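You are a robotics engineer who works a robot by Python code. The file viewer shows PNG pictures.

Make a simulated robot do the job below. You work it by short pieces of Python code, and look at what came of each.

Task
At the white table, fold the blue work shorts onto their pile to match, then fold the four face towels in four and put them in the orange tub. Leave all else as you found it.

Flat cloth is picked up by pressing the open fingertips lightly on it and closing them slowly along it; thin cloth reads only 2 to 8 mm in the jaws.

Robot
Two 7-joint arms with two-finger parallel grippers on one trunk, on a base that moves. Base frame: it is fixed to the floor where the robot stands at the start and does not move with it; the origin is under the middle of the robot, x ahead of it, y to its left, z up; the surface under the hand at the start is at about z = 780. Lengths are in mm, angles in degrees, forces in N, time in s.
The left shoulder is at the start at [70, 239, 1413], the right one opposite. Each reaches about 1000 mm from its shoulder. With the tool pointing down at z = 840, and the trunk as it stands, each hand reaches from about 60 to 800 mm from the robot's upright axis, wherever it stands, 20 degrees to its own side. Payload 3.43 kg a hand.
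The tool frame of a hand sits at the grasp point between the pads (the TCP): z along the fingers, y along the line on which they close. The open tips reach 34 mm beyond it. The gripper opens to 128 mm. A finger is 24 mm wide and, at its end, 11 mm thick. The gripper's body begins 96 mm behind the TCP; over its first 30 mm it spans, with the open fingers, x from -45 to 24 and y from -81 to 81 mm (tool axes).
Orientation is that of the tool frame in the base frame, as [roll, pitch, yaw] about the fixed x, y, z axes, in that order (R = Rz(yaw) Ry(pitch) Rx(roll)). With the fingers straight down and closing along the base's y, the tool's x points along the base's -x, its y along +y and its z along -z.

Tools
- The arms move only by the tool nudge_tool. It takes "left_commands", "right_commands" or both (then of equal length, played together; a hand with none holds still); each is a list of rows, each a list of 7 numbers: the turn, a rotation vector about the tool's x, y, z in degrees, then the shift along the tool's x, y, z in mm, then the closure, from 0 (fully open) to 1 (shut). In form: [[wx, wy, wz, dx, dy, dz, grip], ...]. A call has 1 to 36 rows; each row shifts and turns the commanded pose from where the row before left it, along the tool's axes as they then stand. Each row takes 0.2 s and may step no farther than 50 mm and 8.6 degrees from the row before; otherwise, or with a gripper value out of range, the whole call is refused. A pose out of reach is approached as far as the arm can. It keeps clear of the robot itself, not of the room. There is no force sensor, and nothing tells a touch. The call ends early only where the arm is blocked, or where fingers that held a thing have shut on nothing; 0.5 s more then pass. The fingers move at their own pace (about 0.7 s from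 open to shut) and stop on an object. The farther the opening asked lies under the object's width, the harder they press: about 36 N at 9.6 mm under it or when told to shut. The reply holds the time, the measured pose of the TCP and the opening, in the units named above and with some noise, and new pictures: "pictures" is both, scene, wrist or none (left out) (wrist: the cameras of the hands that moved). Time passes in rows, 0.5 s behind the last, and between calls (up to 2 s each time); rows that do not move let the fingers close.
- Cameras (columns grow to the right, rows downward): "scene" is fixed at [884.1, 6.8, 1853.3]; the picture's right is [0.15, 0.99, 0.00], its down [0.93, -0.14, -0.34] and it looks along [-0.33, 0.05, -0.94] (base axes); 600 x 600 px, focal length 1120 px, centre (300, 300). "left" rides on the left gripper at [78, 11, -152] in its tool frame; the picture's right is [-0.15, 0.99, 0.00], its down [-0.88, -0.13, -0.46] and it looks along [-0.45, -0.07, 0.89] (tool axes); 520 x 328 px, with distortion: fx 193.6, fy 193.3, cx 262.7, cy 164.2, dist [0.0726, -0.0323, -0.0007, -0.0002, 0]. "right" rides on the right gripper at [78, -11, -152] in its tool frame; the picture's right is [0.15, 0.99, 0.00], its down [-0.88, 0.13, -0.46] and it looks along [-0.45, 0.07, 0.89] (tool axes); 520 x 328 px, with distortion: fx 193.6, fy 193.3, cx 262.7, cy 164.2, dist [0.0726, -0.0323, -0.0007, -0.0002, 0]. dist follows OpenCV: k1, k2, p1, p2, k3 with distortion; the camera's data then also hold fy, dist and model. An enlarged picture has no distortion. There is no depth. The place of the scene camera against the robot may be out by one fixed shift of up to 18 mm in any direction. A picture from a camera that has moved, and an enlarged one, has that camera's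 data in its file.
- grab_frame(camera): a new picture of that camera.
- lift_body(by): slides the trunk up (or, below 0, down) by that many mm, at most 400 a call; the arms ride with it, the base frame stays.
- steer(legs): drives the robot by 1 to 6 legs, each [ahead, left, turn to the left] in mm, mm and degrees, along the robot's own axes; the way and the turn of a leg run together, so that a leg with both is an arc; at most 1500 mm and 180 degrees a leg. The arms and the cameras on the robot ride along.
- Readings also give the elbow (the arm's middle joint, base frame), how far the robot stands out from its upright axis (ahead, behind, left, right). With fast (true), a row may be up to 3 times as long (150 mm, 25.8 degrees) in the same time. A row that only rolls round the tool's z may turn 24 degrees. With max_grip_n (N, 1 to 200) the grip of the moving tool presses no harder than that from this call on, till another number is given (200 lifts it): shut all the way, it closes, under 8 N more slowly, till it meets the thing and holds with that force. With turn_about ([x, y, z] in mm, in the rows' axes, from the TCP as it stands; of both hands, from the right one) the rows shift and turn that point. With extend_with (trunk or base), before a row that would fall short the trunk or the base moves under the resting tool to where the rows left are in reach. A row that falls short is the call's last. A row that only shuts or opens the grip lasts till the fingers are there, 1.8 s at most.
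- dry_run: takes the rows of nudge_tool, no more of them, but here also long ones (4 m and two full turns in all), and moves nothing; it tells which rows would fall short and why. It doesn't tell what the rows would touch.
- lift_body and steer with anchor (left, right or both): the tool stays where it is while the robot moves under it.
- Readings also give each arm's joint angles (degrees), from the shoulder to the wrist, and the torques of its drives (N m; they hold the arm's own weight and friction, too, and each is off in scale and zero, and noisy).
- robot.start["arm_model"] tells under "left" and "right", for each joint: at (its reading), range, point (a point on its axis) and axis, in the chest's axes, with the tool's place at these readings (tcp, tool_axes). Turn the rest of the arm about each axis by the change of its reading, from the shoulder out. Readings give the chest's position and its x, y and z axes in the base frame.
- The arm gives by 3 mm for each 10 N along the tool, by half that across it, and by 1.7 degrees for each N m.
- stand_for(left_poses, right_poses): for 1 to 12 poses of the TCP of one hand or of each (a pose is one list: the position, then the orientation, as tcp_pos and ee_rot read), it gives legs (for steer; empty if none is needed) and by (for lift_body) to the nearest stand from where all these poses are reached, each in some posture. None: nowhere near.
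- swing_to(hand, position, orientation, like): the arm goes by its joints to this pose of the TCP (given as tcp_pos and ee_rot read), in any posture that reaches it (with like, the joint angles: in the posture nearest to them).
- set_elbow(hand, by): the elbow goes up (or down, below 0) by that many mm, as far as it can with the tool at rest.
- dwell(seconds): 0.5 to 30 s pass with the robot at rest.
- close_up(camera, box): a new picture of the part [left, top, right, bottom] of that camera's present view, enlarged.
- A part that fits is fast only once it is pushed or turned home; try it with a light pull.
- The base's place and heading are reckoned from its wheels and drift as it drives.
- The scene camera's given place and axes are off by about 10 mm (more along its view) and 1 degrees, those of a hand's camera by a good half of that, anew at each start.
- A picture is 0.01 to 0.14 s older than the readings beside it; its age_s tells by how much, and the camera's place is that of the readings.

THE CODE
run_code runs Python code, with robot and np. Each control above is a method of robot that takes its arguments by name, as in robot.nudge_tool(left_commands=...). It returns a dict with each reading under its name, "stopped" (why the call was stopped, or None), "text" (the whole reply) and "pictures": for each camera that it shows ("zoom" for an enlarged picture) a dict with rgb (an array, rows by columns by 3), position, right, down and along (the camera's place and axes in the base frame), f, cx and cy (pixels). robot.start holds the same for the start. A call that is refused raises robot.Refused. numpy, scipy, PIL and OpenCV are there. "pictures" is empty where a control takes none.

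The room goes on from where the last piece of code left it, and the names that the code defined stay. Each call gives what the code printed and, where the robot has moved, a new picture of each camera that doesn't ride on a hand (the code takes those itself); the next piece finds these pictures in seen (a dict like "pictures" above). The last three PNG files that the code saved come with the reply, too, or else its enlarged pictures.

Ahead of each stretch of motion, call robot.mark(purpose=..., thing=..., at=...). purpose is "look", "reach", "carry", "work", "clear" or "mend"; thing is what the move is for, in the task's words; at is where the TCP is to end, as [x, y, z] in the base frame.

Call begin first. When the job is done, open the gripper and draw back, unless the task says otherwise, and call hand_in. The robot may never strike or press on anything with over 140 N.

Request:
begin()

```text
The code runs in /workdir/runs/start0.
time: 0.0
left_tcp_pos: [517.3, 292.3, 891.6]
left_ee_rot: [180.0, -0.1, 180.0]
left_width: 128.0
left_joint angles: [13.4, 13.0, -5.3, 103.6, 15.4, -115.2, 8.9]
left_joint torques: [15.63, 4.89, 4.37, 9.07, -0.17, 0.36, -0.03]
left_elbow: [198.0, 333.0, 1014.0]
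right_tcp_pos: [502.8, -141.2, 1000.7]
right_ee_rot: [-180.0, -0.1, 180.0]
right_width: 128.0
right_joint angles: [69.2, 36.0, -91.7, 114.9, -111.4, 84.6, -99.8]
right_joint torques: [25.56, 1.5, 8.57, 3.6, 0.09, -0.01, -0.06]
right_elbow: [411.0, -465.0, 1282.0]
trunk travel left (down, up): [-894.0, 46.0]
robot x, y, heading: [2.3, 3.6, 0.0]
stands out: [570.0, 300.0, 400.0, 530.0]
chest position: [5.0, -0.1, 1413.0]
chest axes: [[1.0, 0.0, -0.0035], [0.0, 1.0, 0.0001], [0.0035, -0.0001, 1.0]]
at 0 s; pictures: scene
```

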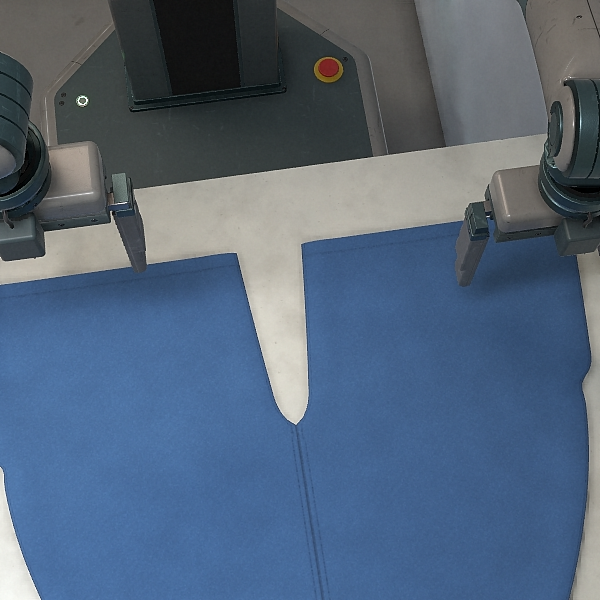

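```python
from PIL import Image
import cv2, json
print(robot.start.keys())
for k,v in robot.start.items():
    if k not in('pictures',): print(k, v)
def save(p,name,scale=1):
    im=Image.fromarray(p['rgb'])
    if scale!=1: im=im.resize((int(im.width*scale),int(im.height*scale)),Image.LANCZOS)
    im.save(name)
L=robot.grab_frame(camera='left'); R=robot.grab_frame(camera='right')
print(L['text'])
for n,r in (('left',L),('right',R)):
    p=r['pictures'][n]; print({k:v for k,v in p.items() if k!='rgb'}); save(p,n+'.png',2)
```

```text
dict_keys(['stopped', 'text', 'time', 'left_tcp_pos', 'left_ee_rot', 'left_width', 'left_joint angles', 'left_joint torques', 'left_elbow', 'right_tcp_pos', 'right_ee_rot', 'right_width', 'right_joint angles', 'right_joint torques', 'right_elbow', 'trunk travel left (down, up)', 'robot x, y, heading', 'stands out', 'chest position', 'chest axes', 'pictures', 'arm_model'])
stopped None
text time: 0.0
left_tcp_pos: [517.3, 292.3, 891.6]
left_ee_rot: [180.0, -0.1, 180.0]
left_width: 128.0
left_joint angles: [13.4, 13.0, -5.3, 103.6, 15.4, -115.2, 8.9]
left_joint torques: [15.63, 4.89, 4.37, 9.07, -0.17, 0.36, -0.03]
left_elbow: [198.0, 333.0, 1014.0]
right_tcp_pos: [502.8, -141.2, 1000.7]
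right_ee_rot: [-180.0, -0.1, 180.0]
right_width: 128.0
right_joint angles: [69.2, 36.0, -91.7, 114.9, -111.4, 84.6, -99.8]
right_joint torques: [25.56, 1.5, 8.57, 3.6, 0.09, -0.01, -0.06]
right_elbow: [411.0, -465.0, 1282.0]
trunk travel left (down, up): [-894.0, 46.0]
robot x, y, heading: [2.3, 3.6, 0.0]
stands out: [570.0, 300.0, 400.0, 530.0]
chest position: [5.0, -0.1, 1413.0]
chest axes: [[1.0, 0.0, -0.0035], [0.0, 1.0, 0.0001], [0.0035, -0.0001, 1.0]]
time 0.0
left_tcp_pos [517.3, 292.3, 891.6]
left_ee_rot [180.0, -0.1, 180.0]
left_width 128.0
left_joint angles [13.4, 13.0, -5.3, 103.6, 15.4, -115.2, 8.9]
left_joint torques [15.63, 4.89, 4.37, 9.07, -0.17, 0.36, -0.03]
left_elbow [198.0, 333.0, 1014.0]
right_tcp_pos [502.8, -141.2, 1000.7]
right_ee_rot [-180.0, -0.1, 180.0]
right_width 128.0
right_joint angles [69.2, 36.0, -91.7, 114.9, -111.4, 84.6, -99.8]
right_joint torques [25.56, 1.5, 8.57, 3.6, 0.09, -0.01, -0.06]
right_elbow [411.0, -465.0, 1282.0]
trunk travel left (down, up) [-894.0, 46.0]
robot x, y, heading [2.3, 3.6, 0.0]
stands out [570.0, 300.0, 400.0, 530.0]
chest position [5.0, -0.1, 1413.0]
chest axes [[1.0, 0.0, -0.0035], [0.0, 1.0, 0.0001], [0.0035, -0.0001, 1.0]]
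arm_model {'left': {'at': [13.4, 13.05, -5.3, 103.61, 15.38, -115.21, 8.95], 'range': [[-66.0, 170.0], [-23.0, 147.0], [-147.0, 147.0], [2.0, 144.0], [-164.0, 164.0], [-115.0, 115.0], [-172.0, 172.0]], 'point': [[65.0, 163.4, 0.6], [65.0, 239.6, 0.6], [94.4, 268.6, -121.1], [194.9, 333.3, -398.1], [305.6, 324.7, -380.1], [509.7, 292.5, -281.5], [510.0, 292.5, -336.5]], 'axis': [[0.0, -1.0, 0.0001], [0.972, 0.0, 0.2351], [-0.2291, -0.2257, 0.9469], [-0.0369, -0.97, -0.2402], [-0.8915, 0.1406, -0.4307], [-0.1554, -0.9879, -0.0008], [-0.0054, 0.0, 1.0]], 'slides': [False, False, False, False, False, False, False], 'tcp': [511.0, 292.5, -517.5], 'tool_axes': [[-1.0, -0.0001, -0.0054], [-0.0001, 1.0, 0.0], [0.0054, 0.0, -1.0]]}, 'right': {'at': [69.16, 36.0, -91.73, 114.86, -111.39, 84.58, -99.84], 'range': [[-66.0, 170.0], [-23.0, 147.0], [-147.0, 147.0], [2.0, 144.0], [-164.0, 164.0], [-115.0, 115.0], [-172.0, 172.0]], 'point': [[65.0, -163.2, 0.6], [65.0, -239.3, 0.6], [162.3, -314.9, -36.0], [406.9, -464.7, -129.2], [455.2, -365.4, -151.0], [494.3, -140.9, -172.5], [494.6, -140.9, -227.5]], 'axis': [[0.0, -1.0, 0.0001], [-0.3525, -0.0001, -0.9358], [0.7571, -0.5878, -0.2851], [0.3689, 0.0245, 0.9291], [0.1709, 0.9808, -0.0938], [-0.9852, 0.1711, -0.0059], [0.0059, -0.0004, -1.0]], 'slides': [False, False, False, False, False, False, False], 'tcp': [495.7, -141.0, -408.5], 'tool_axes': [[-1.0, 0.0002, -0.0059], [0.0002, 1.0, -0.0004], [0.0059, -0.0004, -1.0]]}}
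taken
{'position': array([ 440.5,  303.5, 1043.2]), 'right': array([0.1462, 0.9892, 0.0012]), 'down': array([ 0.8819, -0.1309,  0.4529]), 'along': array([ 0.4482, -0.0651, -0.8915]), 'f': 193.6, 'cx': 262.7, 'cy': 164.2, 'fy': 193.3, 'dist': array([ 0.0726, -0.0323, -0.0007, -0.0002,  0.    ]), 'model': 'radial', 'age_s': 0.032}
{'position': array([ 423.8, -153.3, 1153.1]), 'right': array([-0.1464,  0.9893,  0.0017]), 'down': array([0.8816, 0.1297, 0.4537]), 'along': array([ 0.4487,  0.0679, -0.8912]), 'f': 193.6, 'cx': 262.7, 'cy': 164.2, 'fy': 193.3, 'dist': array([ 0.0726, -0.0323, -0.0007, -0.0002,  0.    ]), 'model': 'radial', 'age_s': 0.028}
at 0 s; pictures: left.png, right.png
```

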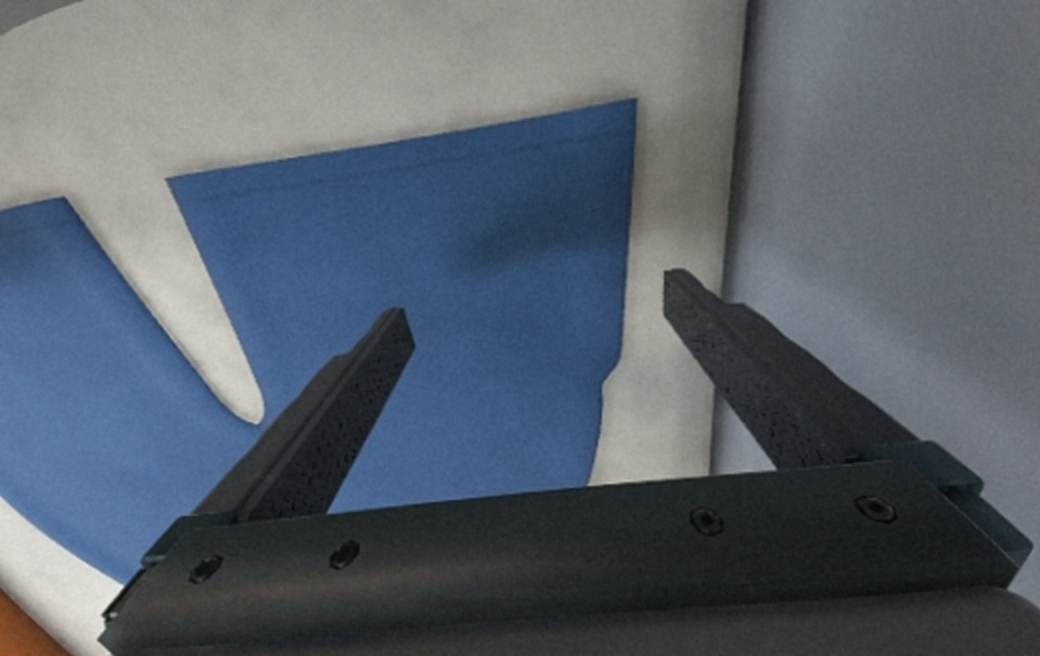

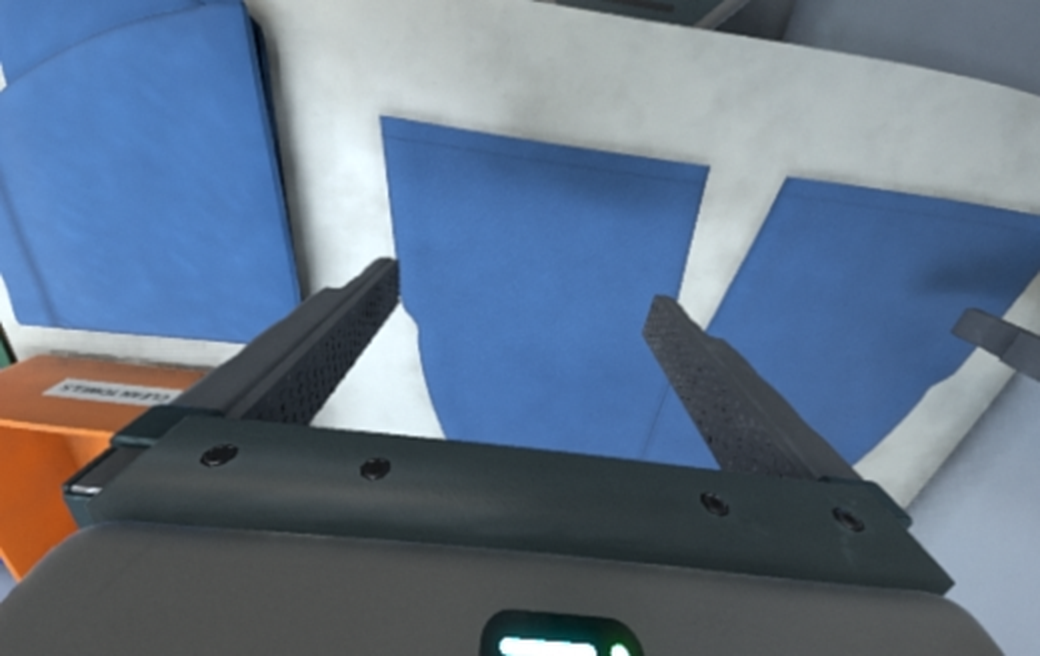

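```python
from scipy.spatial.transform import Rotation as Rot
def proj(p,P):
    P=np.asarray(P,float); d=P-p['position']
    x=d@p['right']; y=d@p['down']; z=d@p['along']
    z=np.where(z>1,z,np.nan)
    a=x/z; b=y/z
    if p.get('dist') is not None and 'dist' in p:
        k1,k2,p1,p2,k3=p['dist']; r2=a*a+b*b
        bad=r2>3.3
        s=1+k1*r2+k2*r2**2+k3*r2**3
        a,b=a*s+2*p1*a*b+p2*(r2+2*a*a), b*s+p1*(r2+2*b*b)+2*p2*a*b
        a=np.where(bad,np.nan,a)
    return np.stack([p['cx']+p['f']*a,p['cy']+p.get('fy',p['f'])*b],-1)
def ray(p,uv):
    u,v=uv
    a=(u-p['cx'])/p['f']; b=(v-p['cy'])/p.get('fy',p['f'])
    if p.get('dist') is not None:
        k1,k2,p1,p2,k3=p['dist']; a0,b0=a,b
        for i in range(60):
            r2=a*a+b*b; s=1+k1*r2+k2*r2**2+k3*r2**3
            a=(a0-(2*p1*a*b+p2*(r2+2*a*a)))/s; b=(b0-(p1*(r2+2*b*b)+2*p2*a*b))/s
    d=a*np.array(p['right'])+b*np.array(p['down'])+np.array(p['along'])
    return d/np.linalg.norm(d)
def bp(p,uv,z=780):
    d=ray(p,uv); t=(z-p['position'][2])/d[2]; return p['position']+t*d
def ortho(p,xr,yr,z=780,s=1.0,grid=100):
    # image: up=+x, left=+y
    xs=np.arange(xr[1],xr[0],-1/s); ys=np.arange(yr[1],yr[0],-1/s)
    X,Y=np.meshgrid(xs,ys,indexing='ij')
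    uv=proj(p,np.stack([X,Y,np.full_like(X,z)],-1)); uv=np.nan_to_num(uv,nan=-100).astype(np.float32)
    im=cv2.remap(np.ascontiguousarray(p['rgb']),uv[...,0],uv[...,1],cv2.INTER_CUBIC)
    if grid:
        ov=im.copy()
        for x in np.arange(np.ceil(xr[0]/grid)*grid,xr[1],grid):
            r=int(round((xr[1]-x)*s)); cv2.line(ov,(0,r),(im.shape[1],r),(255,255,0),1)
        for y in np.arange(np.ceil(yr[0]/grid)*grid,yr[1],grid):
            c=int(round((yr[1]-y)*s)); cv2.line(ov,(c,0),(c,im.shape[0]),(255,255,0),1)
        im=cv2.addWeighted(im,0.7,ov,0.3,0)
        for x in np.arange(np.ceil(xr[0]/grid)*grid,xr[1],grid):
            r=int(round((xr[1]-x)*s)); cv2.putText(im,str(int(x)),(2,r-2),0,0.4,(255,0,0),1)
        for y in np.arange(np.ceil(yr[0]/grid)*grid,yr[1],grid):
            c=int(round((yr[1]-y)*s)); cv2.putText(im,str(int(y)),(c+2,12),0,0.4,(255,0,0),1)
    return im
def sv(im,n): Image.fromarray(im).save(n)
S0=robot.start['pictures']['scene']; L0=L['pictures']['left']; R0=R['pictures']['right']
print({k:v for k,v in S0.items() if k!='rgb'})
sv(ortho(S0,(200,1000),(-400,500),s=1),'a.png')
sv(ortho(R0,(200,1200),(-1000,500),s=0.8),'b.png')
sv(ortho(L0,(200,1200),(-600,700),s=0.8),'c.png')
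```

```text
{'position': array([ 884.1,    6.8, 1853.3]), 'right': array([0.1477, 0.989 , 0.    ]), 'down': array([ 0.9313, -0.1391, -0.3366]), 'along': array([-0.3329,  0.0497, -0.9416]), 'f': 1119.6, 'cx': 300.0, 'cy': 300.0, 'age_s': 0.096}
at 0 s; pictures: a.png, b.png, c.png
```

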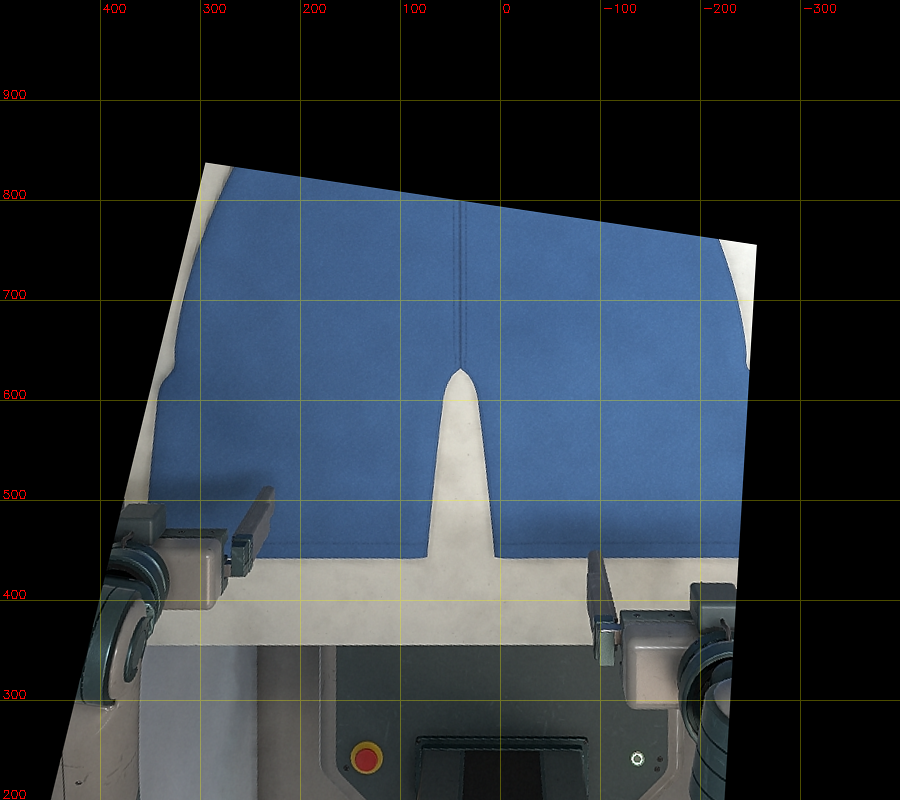

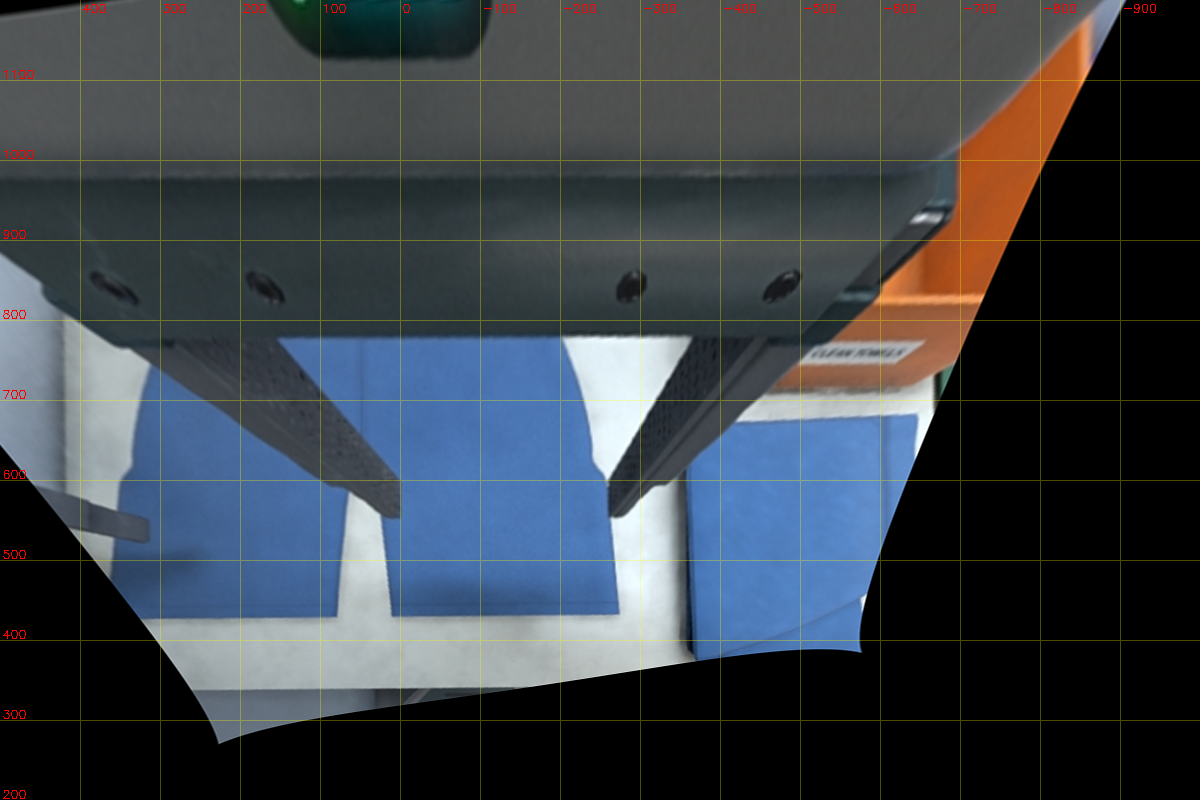

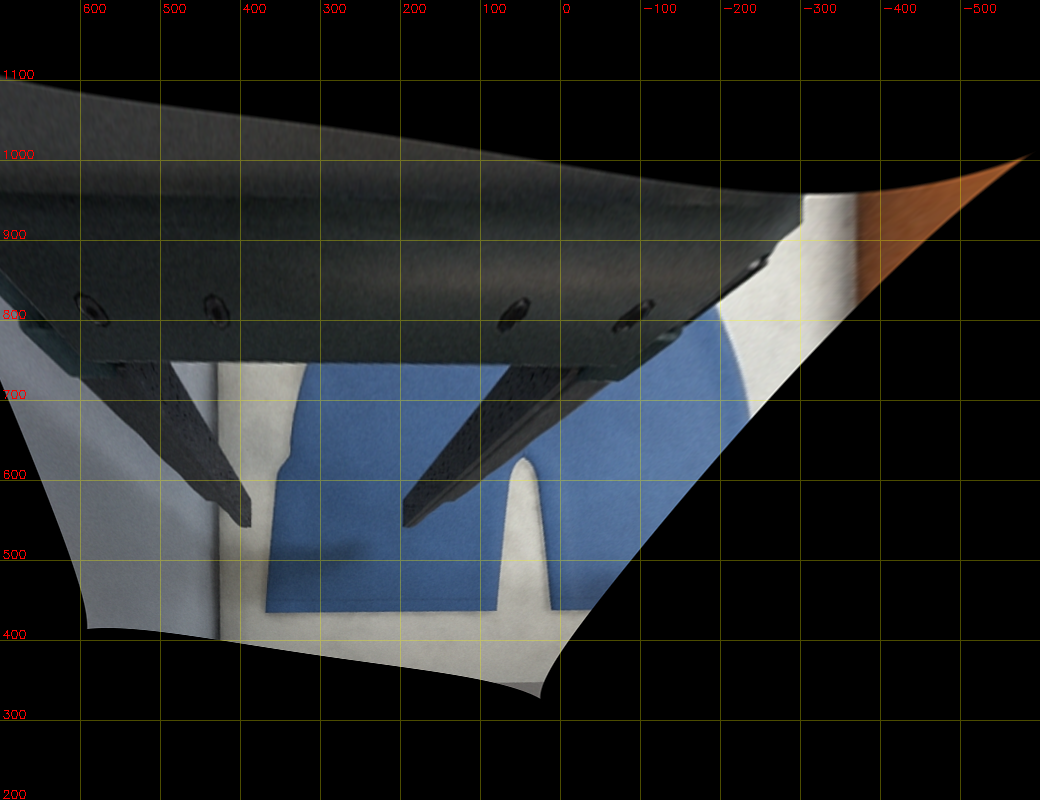

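```python
from scipy.spatial.transform import Slerp
def Rm(e): return Rot.from_euler('xyz',e,degrees=True)
DOWN=Rm([180,0,180])
def ori(yaw=0,fwd=0,side=0):
    # fwd: fingers lean toward +x of the yawed frame; side: fingers lean toward +y of yawed frame
    return Rot.from_euler('z',yaw,degrees=True)*Rot.from_euler('x',side,degrees=True)*Rot.from_euler('y',-fwd,degrees=True)*DOWN
ST={h:dict(p=np.array(robot.start[h+'_tcp_pos'],float),r=Rm(robot.start[h+'_ee_rot']),g=0.0) for h in('left','right')}
def torows(h,poses):
    p=ST[h]['p'].copy(); r=ST[h]['r']; rows=[]
    for (q,s,g) in poses:
        w=(r.inv()*s).as_rotvec(degrees=True); d=r.inv().apply(np.array(q,float)-p)
        rows.append([float(x) for x in (*w,*d,g)]); p=np.array(q,float); r=s
    return rows
def line(a,b,n=None,step=45,astep=8,ease=False):
    (p0,r0,g0),(p1,r1,g1)=a,b; p0=np.array(p0,float); p1=np.array(p1,float)
    ang=np.degrees((r0.inv()*r1).magnitude()); k=1.55 if ease else 1
    if n is None: n=max(1,int(np.ceil(k*max(np.linalg.norm(p1-p0)/step,ang/astep))))
    sl=Slerp([0,1],Rot.concatenate([r0,r1])); out=[]
    for i in range(1,n+1):
        t=i/n
        if ease: t=t*t*(3-2*t)
        out.append((p0+(p1-p0)*t,sl(t),g0+(g1-g0)*t))
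    return out
def cur(h): return (ST[h]['p'].copy(),ST[h]['r'],ST[h]['g'])
def brief(r):
    print('t',r['time'],'stopped',r['stopped'])
    for h in('left','right'):
        e=np.array(r[h+'_tcp_pos'])-ST[h]['p']; da=np.degrees((ST[h]['r'].inv()*Rm(r[h+'_ee_rot'])).magnitude())
        print(' ',h,r[h+'_tcp_pos'],r[h+'_ee_rot'],'w',r[h+'_width'],'err',e.round(1),round(da,1),'q',r[h+'_joint angles'],'elb',r[h+'_elbow'])
    print('  base',r['robot x, y, heading'],'chest',r['chest position'])
LAST=robot.start
def go(left=None,right=None,pictures=None,quiet=False,**kw):
    global LAST
    P={h:v for h,v in(('left',left),('right',right)) if v}
    n=max(len(v) for v in P.values())
    for h in P: P[h]=list(P[h])+[P[h][-1]]*(n-len(P[h]))
    for i in range(0,n,36):
        a={h+'_commands':torows(h,P[h][i:i+36]) for h in P}
        if pictures and i+36>=n: a['pictures']=pictures
        r=robot.nudge_tool(**a,**kw); LAST=r
        for h in P:
            q,s,g=P[h][i:i+36][-1]; ST[h]=dict(p=np.array(q,float),r=s,g=g)
        if r['stopped']:
            print(r['text']); break
    if not quiet: brief(r)
    return r
def dry(left=None,right=None):
    P={h:v for h,v in(('left',left),('right',right)) if v}
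    n=max(len(v) for v in P.values())
    for h in P: P[h]=list(P[h])+[P[h][-1]]*(n-len(P[h]))
    r=robot.dry_run(**{h+'_commands':torows(h,P[h]) for h in P}); print(r['text']); return r
path=line(cur('right'),([480,-400,1230],ori(0,15),0))
r=dry(right=path); print(r.keys())
z=robot.close_up(camera='right',box=[0,0,200,200]); p=z['pictures']['zoom']; print(p['rgb'].shape,{k:v for k,v in p.items() if k!='rgb'}); save(p,'a.png')
```

```text
every row is in reach
dict_keys(['stopped', 'text', 'every row is in reach', 'pictures'])
(327, 520, 3) {'position': array([ 423.8, -153.3, 1153.1]), 'right': array([-0.1464,  0.9893,  0.0017]), 'down': array([0.8816, 0.1297, 0.4537]), 'along': array([ 0.4487,  0.0679, -0.8912]), 'f': 302.9, 'cx': 482.5, 'cy': 271.8, 'age_s': 0.028}
at 0 s; pictures: scene, a.png
```

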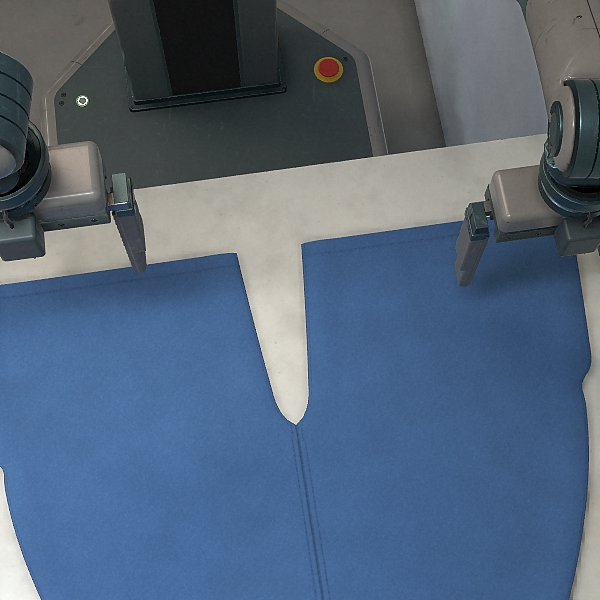

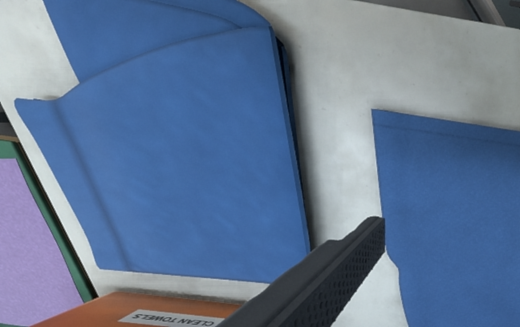

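```python
robot.mark(purpose='look',thing='the pile of shorts, the face towels and the orange tub',at=[480,-400,1230])
r=go(right=path,pictures='wrist')
R1=r['pictures']['right']; save(R1,'a.png',2)
sv(ortho(R1,(200,1300),(-1400,500),s=0.7),'b.png')
```

```text
t 3.0 stopped None
  left [517.3, 291.6, 891.8] [179.9, -0.2, 180.0] w 128.0 err [ 0.  -0.7  0.2] 0.1 q [13.5, 13.1, -5.3, 103.4, 15.4, -115.2, 8.9] elb [199.0, 333.0, 1015.0]
  right [478.0, -400.2, 1230.7] [-179.9, 15.0, -180.0] w 128.0 err [-2.  -0.2  0.7] 0.1 q [86.0, 77.6, -76.6, 131.9, -96.6, 88.9, -126.1] elb [193.0, -651.0, 1412.0]
  base [2.3, 3.6, 0.0] chest [4.1, -1.4, 1413.0]
at 3 s; pictures: scene, a.png, b.png
```

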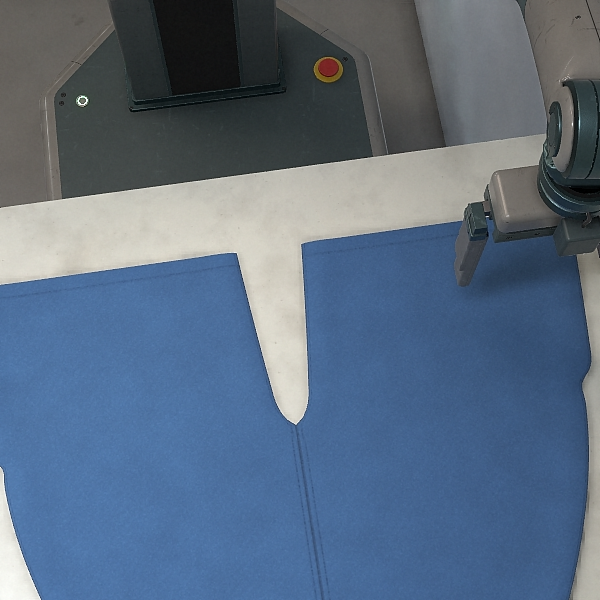

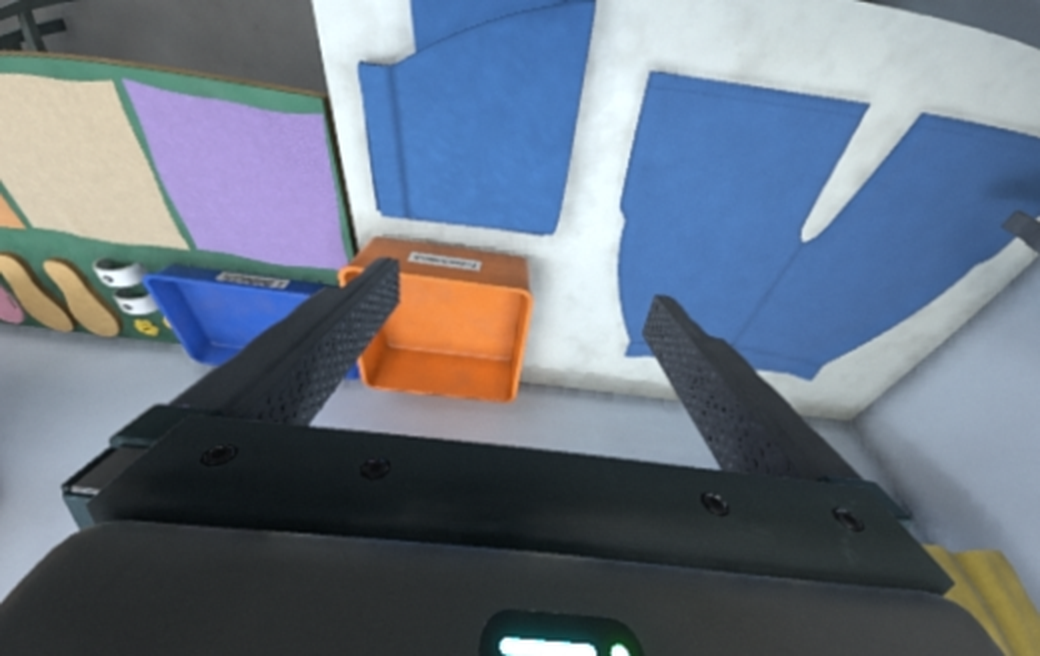

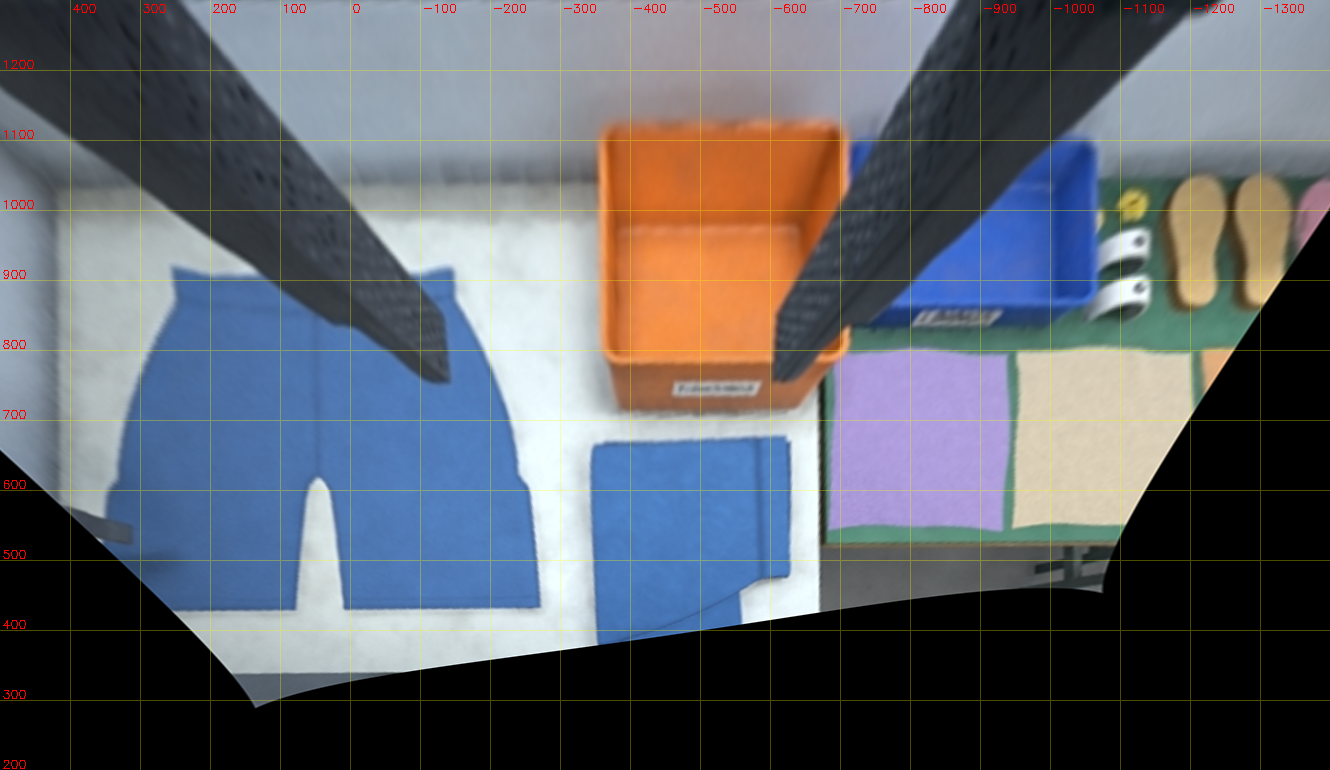

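```python
def zoom(cam,box,name=None,scale=2,rot=False):
    z=robot.close_up(camera=cam,box=box); p=z['pictures']['zoom']
    if name:
        im=Image.fromarray(p['rgb']); im=im.resize((int(im.width*scale),int(im.height*scale)),Image.LANCZOS)
        if rot: im=im.rotate(180)
        im.save(name)
    return p
Zp=zoom('right',[160,0,330,130],'a.png',rot=True)
Zt=zoom('right',[0,0,180,200],'b.png',rot=True)
Zs=zoom('right',[300,10,520,210],'c.png',rot=True)
```

```text
at 3 s; pictures: a.png, b.png, c.png
```

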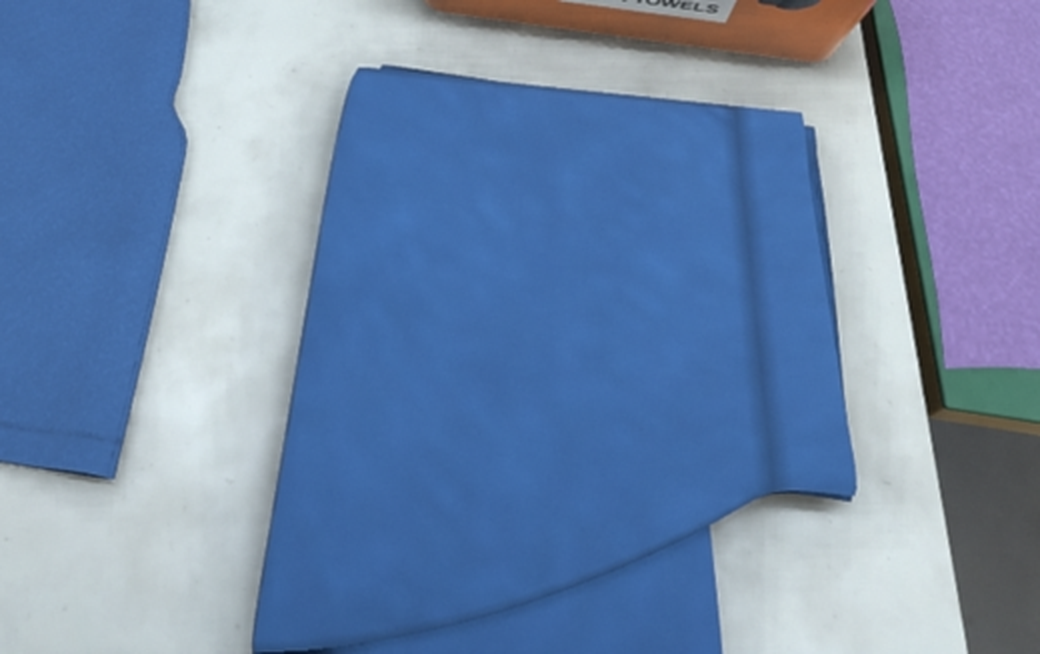

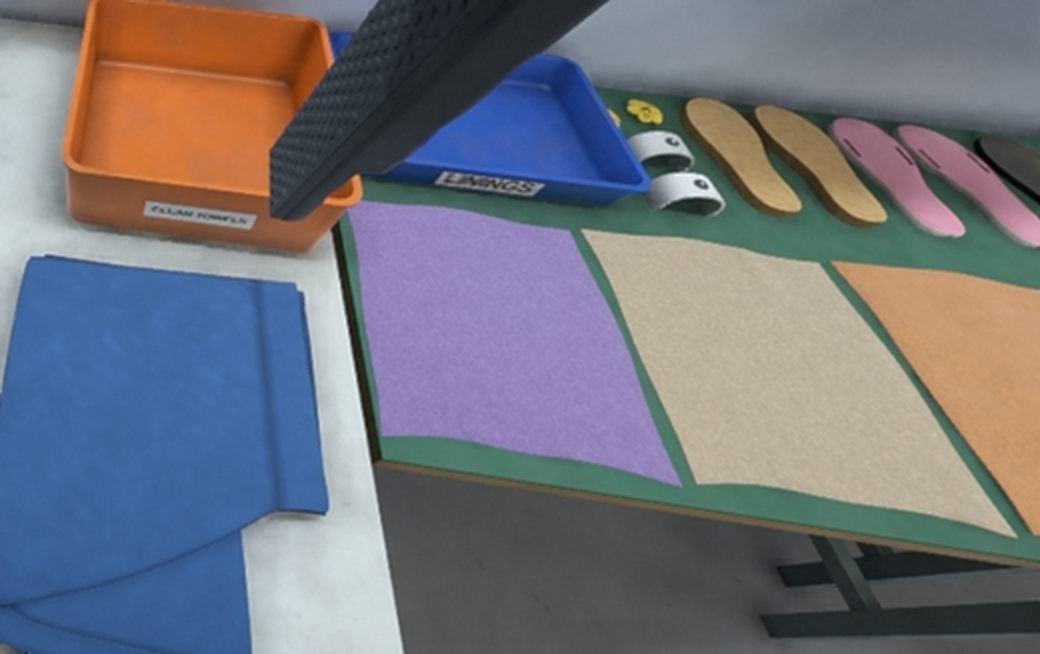

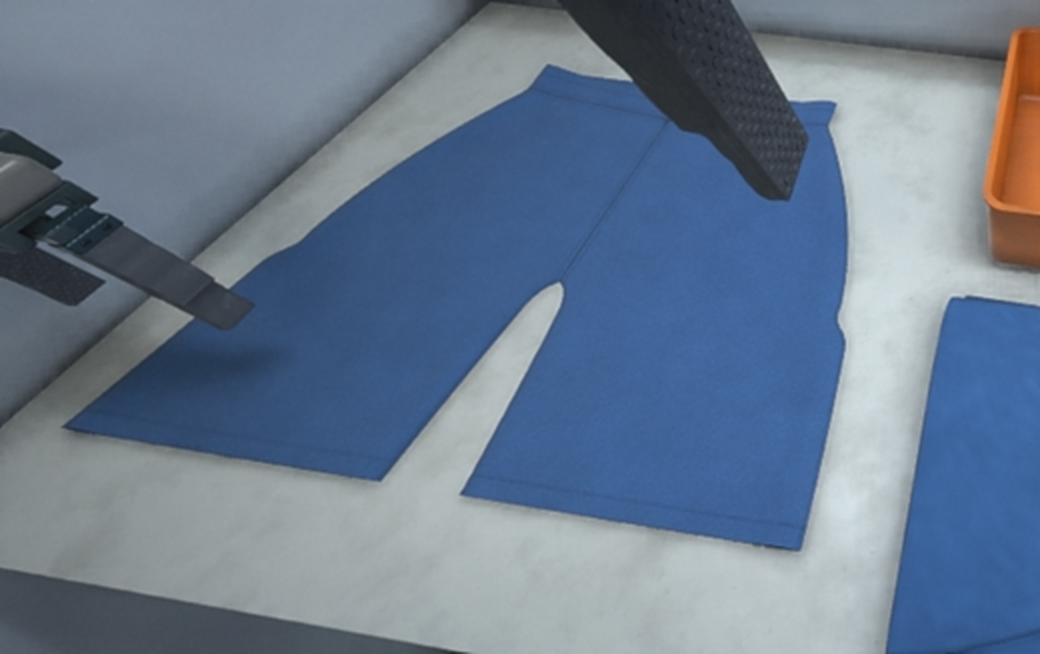

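```python
Za=zoom('right',[0,0,40,328],'a.png',rot=True)
Zb=zoom('right',[420,0,520,328],'b.png',rot=True)
Zc=zoom('right',[0,0,520,328],'c.png',rot=True)
for p in(Za,Zb,Zc): print(p['rgb'].shape,p['f'],p['cx'],p['cy'])
```

```text
(327, 520, 3) 181.2 288.5 162.5
(327, 520, 3) 185.2 224.8 162.9
(327, 520, 3) 181.2 265.5 162.5
at 3 s; pictures: a.png, b.png, c.png
```

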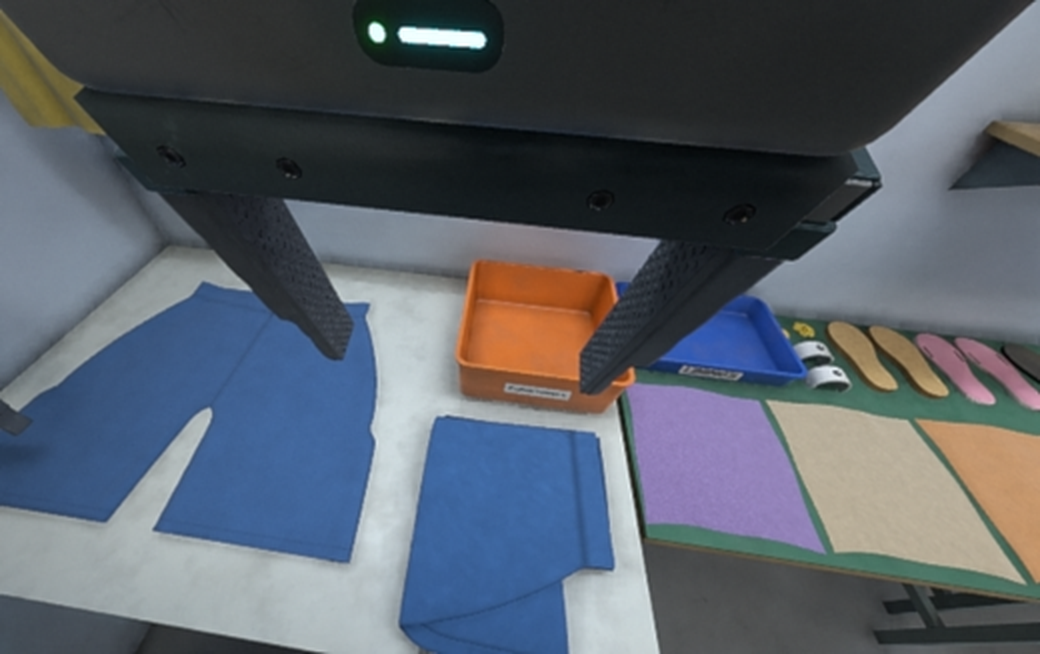

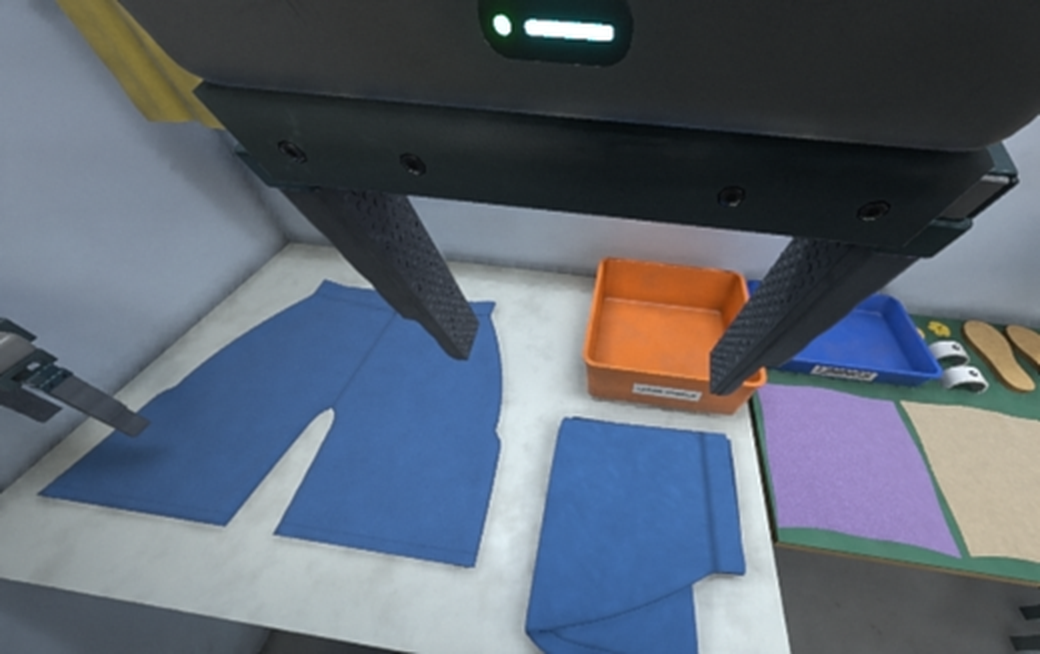

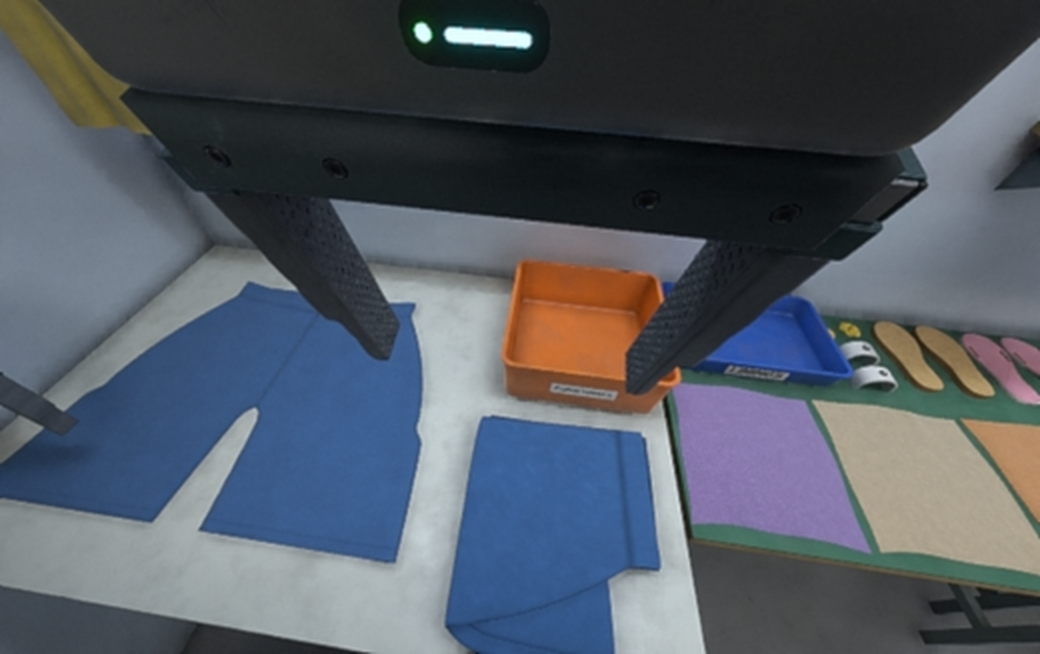

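```python
def zbox(cam,full,pts,pad=4):
    uv=proj(full,np.array(pts,float)); uv=uv[~np.isnan(uv).any(1)]
    H,W=full['rgb'].shape[:2]
    l,t=uv.min(0)-pad; r,b=uv.max(0)+pad
    return [float(np.clip(l,0,W-12)),float(np.clip(t,0,H-12)),float(np.clip(r,12,W)),float(np.clip(b,12,H))]
def hires(cam,xr,yr,z=780,s=2,nx=2,ny=2,grid=50,keep=None):
    full=robot.grab_frame(camera=cam)['pictures'][cam]
    out=ortho(full,xr,yr,z,s,0); xs=np.linspace(xr[1],xr[0],nx+1); ys=np.linspace(yr[1],yr[0],ny+1); zs=[]
    for i in range(nx):
        for j in range(ny):
            pts=[[x,y,z] for x in xs[i:i+2] for y in ys[j:j+2]]
            try: p=robot.close_up(camera=cam,box=zbox(cam,full,pts))['pictures']['zoom']
            except Exception as e: print(e); continue
            zs.append(p); im=ortho(p,xr,yr,z,s,0)
            m=ortho({**p,'rgb':np.full_like(p['rgb'],255)},xr,yr,z,s,0)[...,0]==255
            r0,r1=int(round((xr[1]-xs[i])*s)),int(round((xr[1]-xs[i+1])*s)); c0,c1=int(round((yr[1]-ys[j])*s)),int(round((yr[1]-ys[j+1])*s))
            mm=np.zeros_like(m); mm[r0:r1,c0:c1]=True; mm&=m; out[mm]=im[mm]
    if keep is not None: keep.extend(zs)
    return addgrid(out,xr,yr,s,grid) if grid else out
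def addgrid(im,xr,yr,s,grid):
    ov=im.copy()
    X=np.arange(np.ceil(xr[0]/grid)*grid,xr[1],grid); Y=np.arange(np.ceil(yr[0]/grid)*grid,yr[1],grid)
    for x in X: r=int(round((xr[1]-x)*s)); cv2.line(ov,(0,r),(im.shape[1],r),(255,255,0),1)
    for y in Y: c=int(round((yr[1]-y)*s)); cv2.line(ov,(c,0),(c,im.shape[0]),(255,255,0),1)
    im=cv2.addWeighted(im,0.78,ov,0.22,0)
    for x in X: r=int(round((xr[1]-x)*s)); cv2.putText(im,str(int(x)),(2,r-2),0,0.4,(255,0,0),1)
    for y in Y: c=int(round((yr[1]-y)*s)); cv2.putText(im,str(int(y)),(c+2,12),0,0.4,(255,0,0),1)
    return im
K1=[];K2=[]
sv(hires('right',(300,750),(-720,-280),z=800,s=2,keep=K1),'a.png')
sv(hires('right',(320,1060),(-320,450),z=780,s=1.3,nx=2,ny=3,keep=K2),'b.png')
sv(ortho(p if False else robot.start['pictures']['scene'],(300,850),(-300,400),s=1.3,grid=50),'c.png')
```

```text
at 3 s; pictures: a.png, b.png, c.png
```

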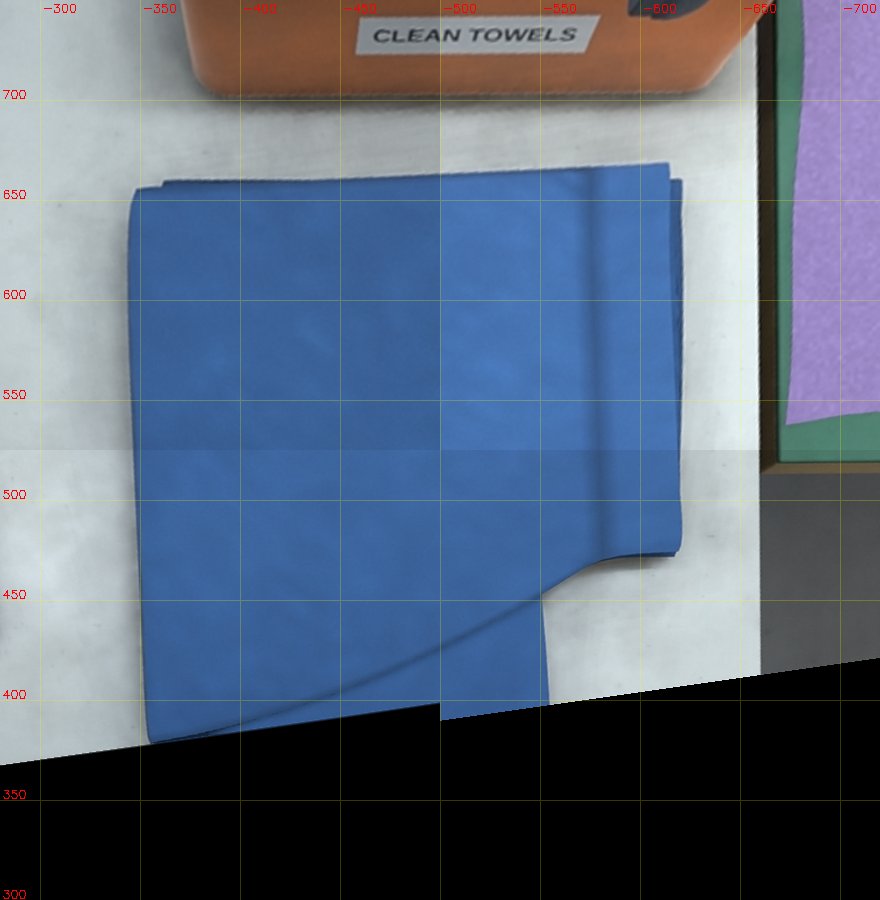

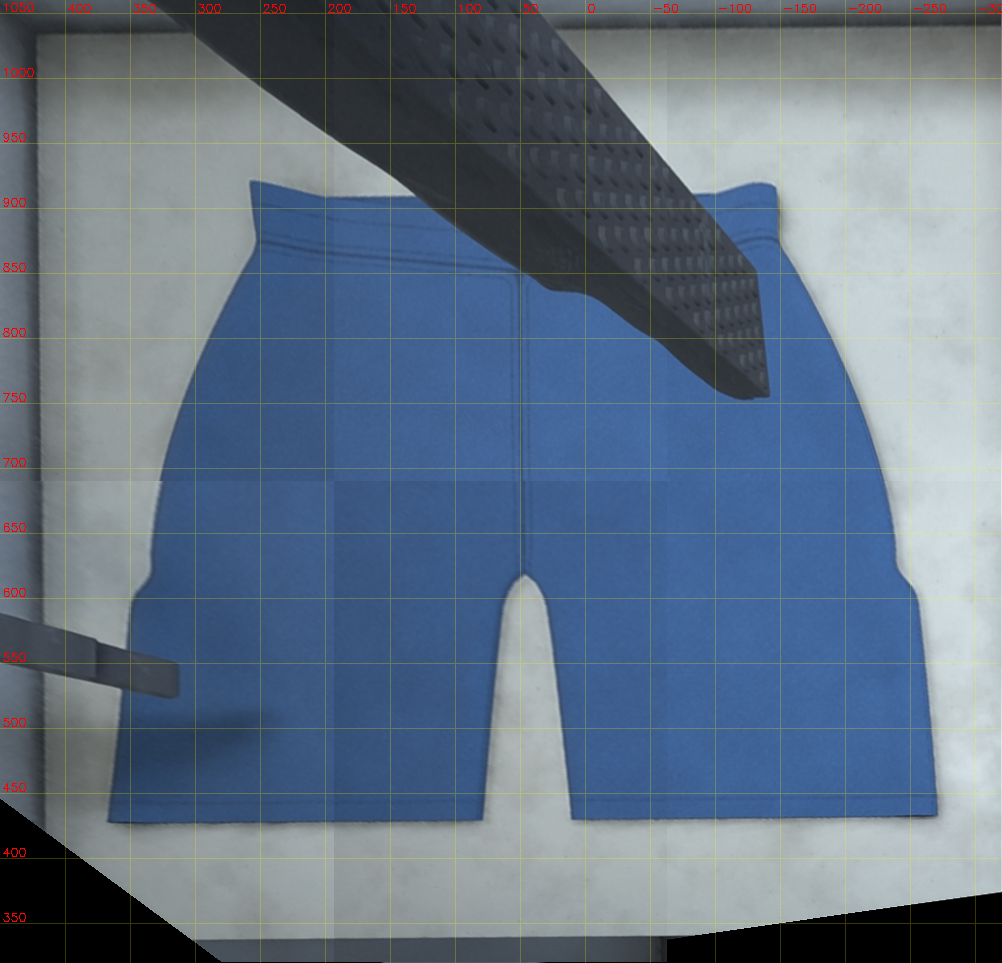

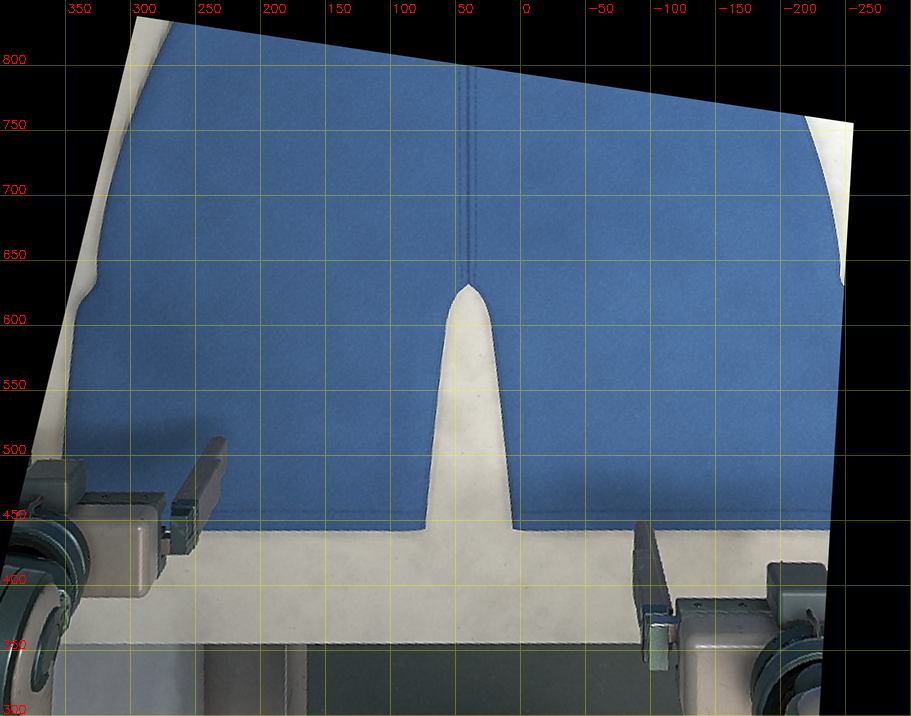

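```python
AM=robot.start['arm_model']
def fk(h,q):
    m=AM[h]; R=np.eye(3); t=np.zeros(3); pts=[]; axs=[]
    for i in range(7):
        p=R@np.array(m['point'][i])+t; a=R@np.array(m['axis'][i]); a/=np.linalg.norm(a); pts.append(p); axs.append(a)
        Q=Rot.from_rotvec(a*np.radians(q[i]-m['at'][i])).as_matrix(); R=Q@R; t=Q@(t-p)+p
    return R@np.array(m['tcp'])+t, R@np.array(m['tool_axes']).T, np.array(pts), np.array(axs)
p,Rr,pts,axs=fk('right',LAST['right_joint angles'])
C=np.array(LAST['chest axes']).T
print(C@p+LAST['chest position'],LAST['right_tcp_pos'],Rot.from_matrix(C@Rr).as_euler('xyz',degrees=True)); print(pts.round())
def tri(obs):
    A=np.zeros((3,3)); b=np.zeros(3)
    for p,uv in obs:
        d=ray(p,uv); M=np.eye(3)-np.outer(d,d); A+=M; b+=M@p['position']
    X=np.linalg.solve(A,b); return X,[round(float(np.linalg.norm(np.cross(X-p['position'],ray(p,uv)))),1) for p,uv in obs]
# features (pixels in the 2x pictures)
f={'hemRo':[(R0,(381/2,116/2)),(R1,(651/2,71/2))],
   'hemRi':[(R0,(710/2,166/2)),(R1,(870/2,104/2)),(L0,(65/2,197/2))],
   'hemLi':[(R0,(787/2,177/2)),(R1,(921/2,113/2)),(L0,(166/2,178/2))],
   'crotch':[(R1,(806/2,241/2)),(L0,(256/2,424/2))]}
for k,o in f.items(): print(k,*tri(o))
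# gripper body width from the left camera, on tool plane x=24
cam=dict(position=np.array([78,11,-152.]),right=np.array([-0.1462,0.9892,0]),down=np.array([-0.8819,-0.1309,-0.4529]),along=np.array([-0.4482,-0.0651,0.8915]),f=193.6,fy=193.3,cx=262.7,cy=164.2,dist=L0['dist'])
for uv in[(180,520),(905,462),(1018,585),(100,640),(1035,550),(1040,610)]:
    d=ray(cam,(uv[0]/2,uv[1]/2)); t=(24-78)/d[0]; print(uv,(cam['position']+t*d).round(1))
for uv in[(403,308),(686,269),(665,271),(388,309)]:
    d=ray(cam,(uv[0]/2,uv[1]/2)); t=(34+152)/d[2]; print('tip',uv,(cam['position']+t*d).round(1))
zoom('scene',[430,60,600,300],'a.png',scale=1.5)
zoom('left',[170,100,380,200],'b.png')
zoom('scene',[0,0,450,230],'c.png',scale=1.5)
```

```text
[ 473.43086008 -400.04807641 1232.26301501] [478.0, -400.2, 1230.7] [-179.90005256   15.11410046  179.97927985]
[[  65. -163.    1.]
 [  65. -239.    1.]
 [  92. -365.   -1.]
 [ 188. -651.    0.]
 [ 276. -583.   18.]
 [ 408. -398.   49.]
 [ 422. -398.   -4.]]
hemRo [ 433.10494078 -270.38591217  785.00241904] [0.4, 0.4]
hemRi [433.29593536  11.39194126 779.33595006] [3.0, 2.6, 5.5]
hemLi [432.84252139  80.65805769 779.37984076] [2.7, 2.3, 4.8]
crotch [621.41293333  50.59506141 782.72713905] [4.8, 4.8]
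(180, 520) [  24.   -59.9 -103. ]
(905, 462) [  24.    61.6 -106.5]
(1018, 585) [  24.    59.7 -125.5]
(100, 640) [  24.   -56.2 -122.6]
(1035, 550) [  24.    65.3 -121.9]
(1040, 610) [  24.    59.6 -128.7]
tip (403, 308) [  5.6 -63.9  34. ]
tip (686, 269) [ 5.5 80.7 34. ]
tip (665, 271) [ 6.  70.6 34. ]
tip (388, 309) [  6.2 -71.7  34. ]
at 3 s; pictures: a.png, b.png, c.png
```

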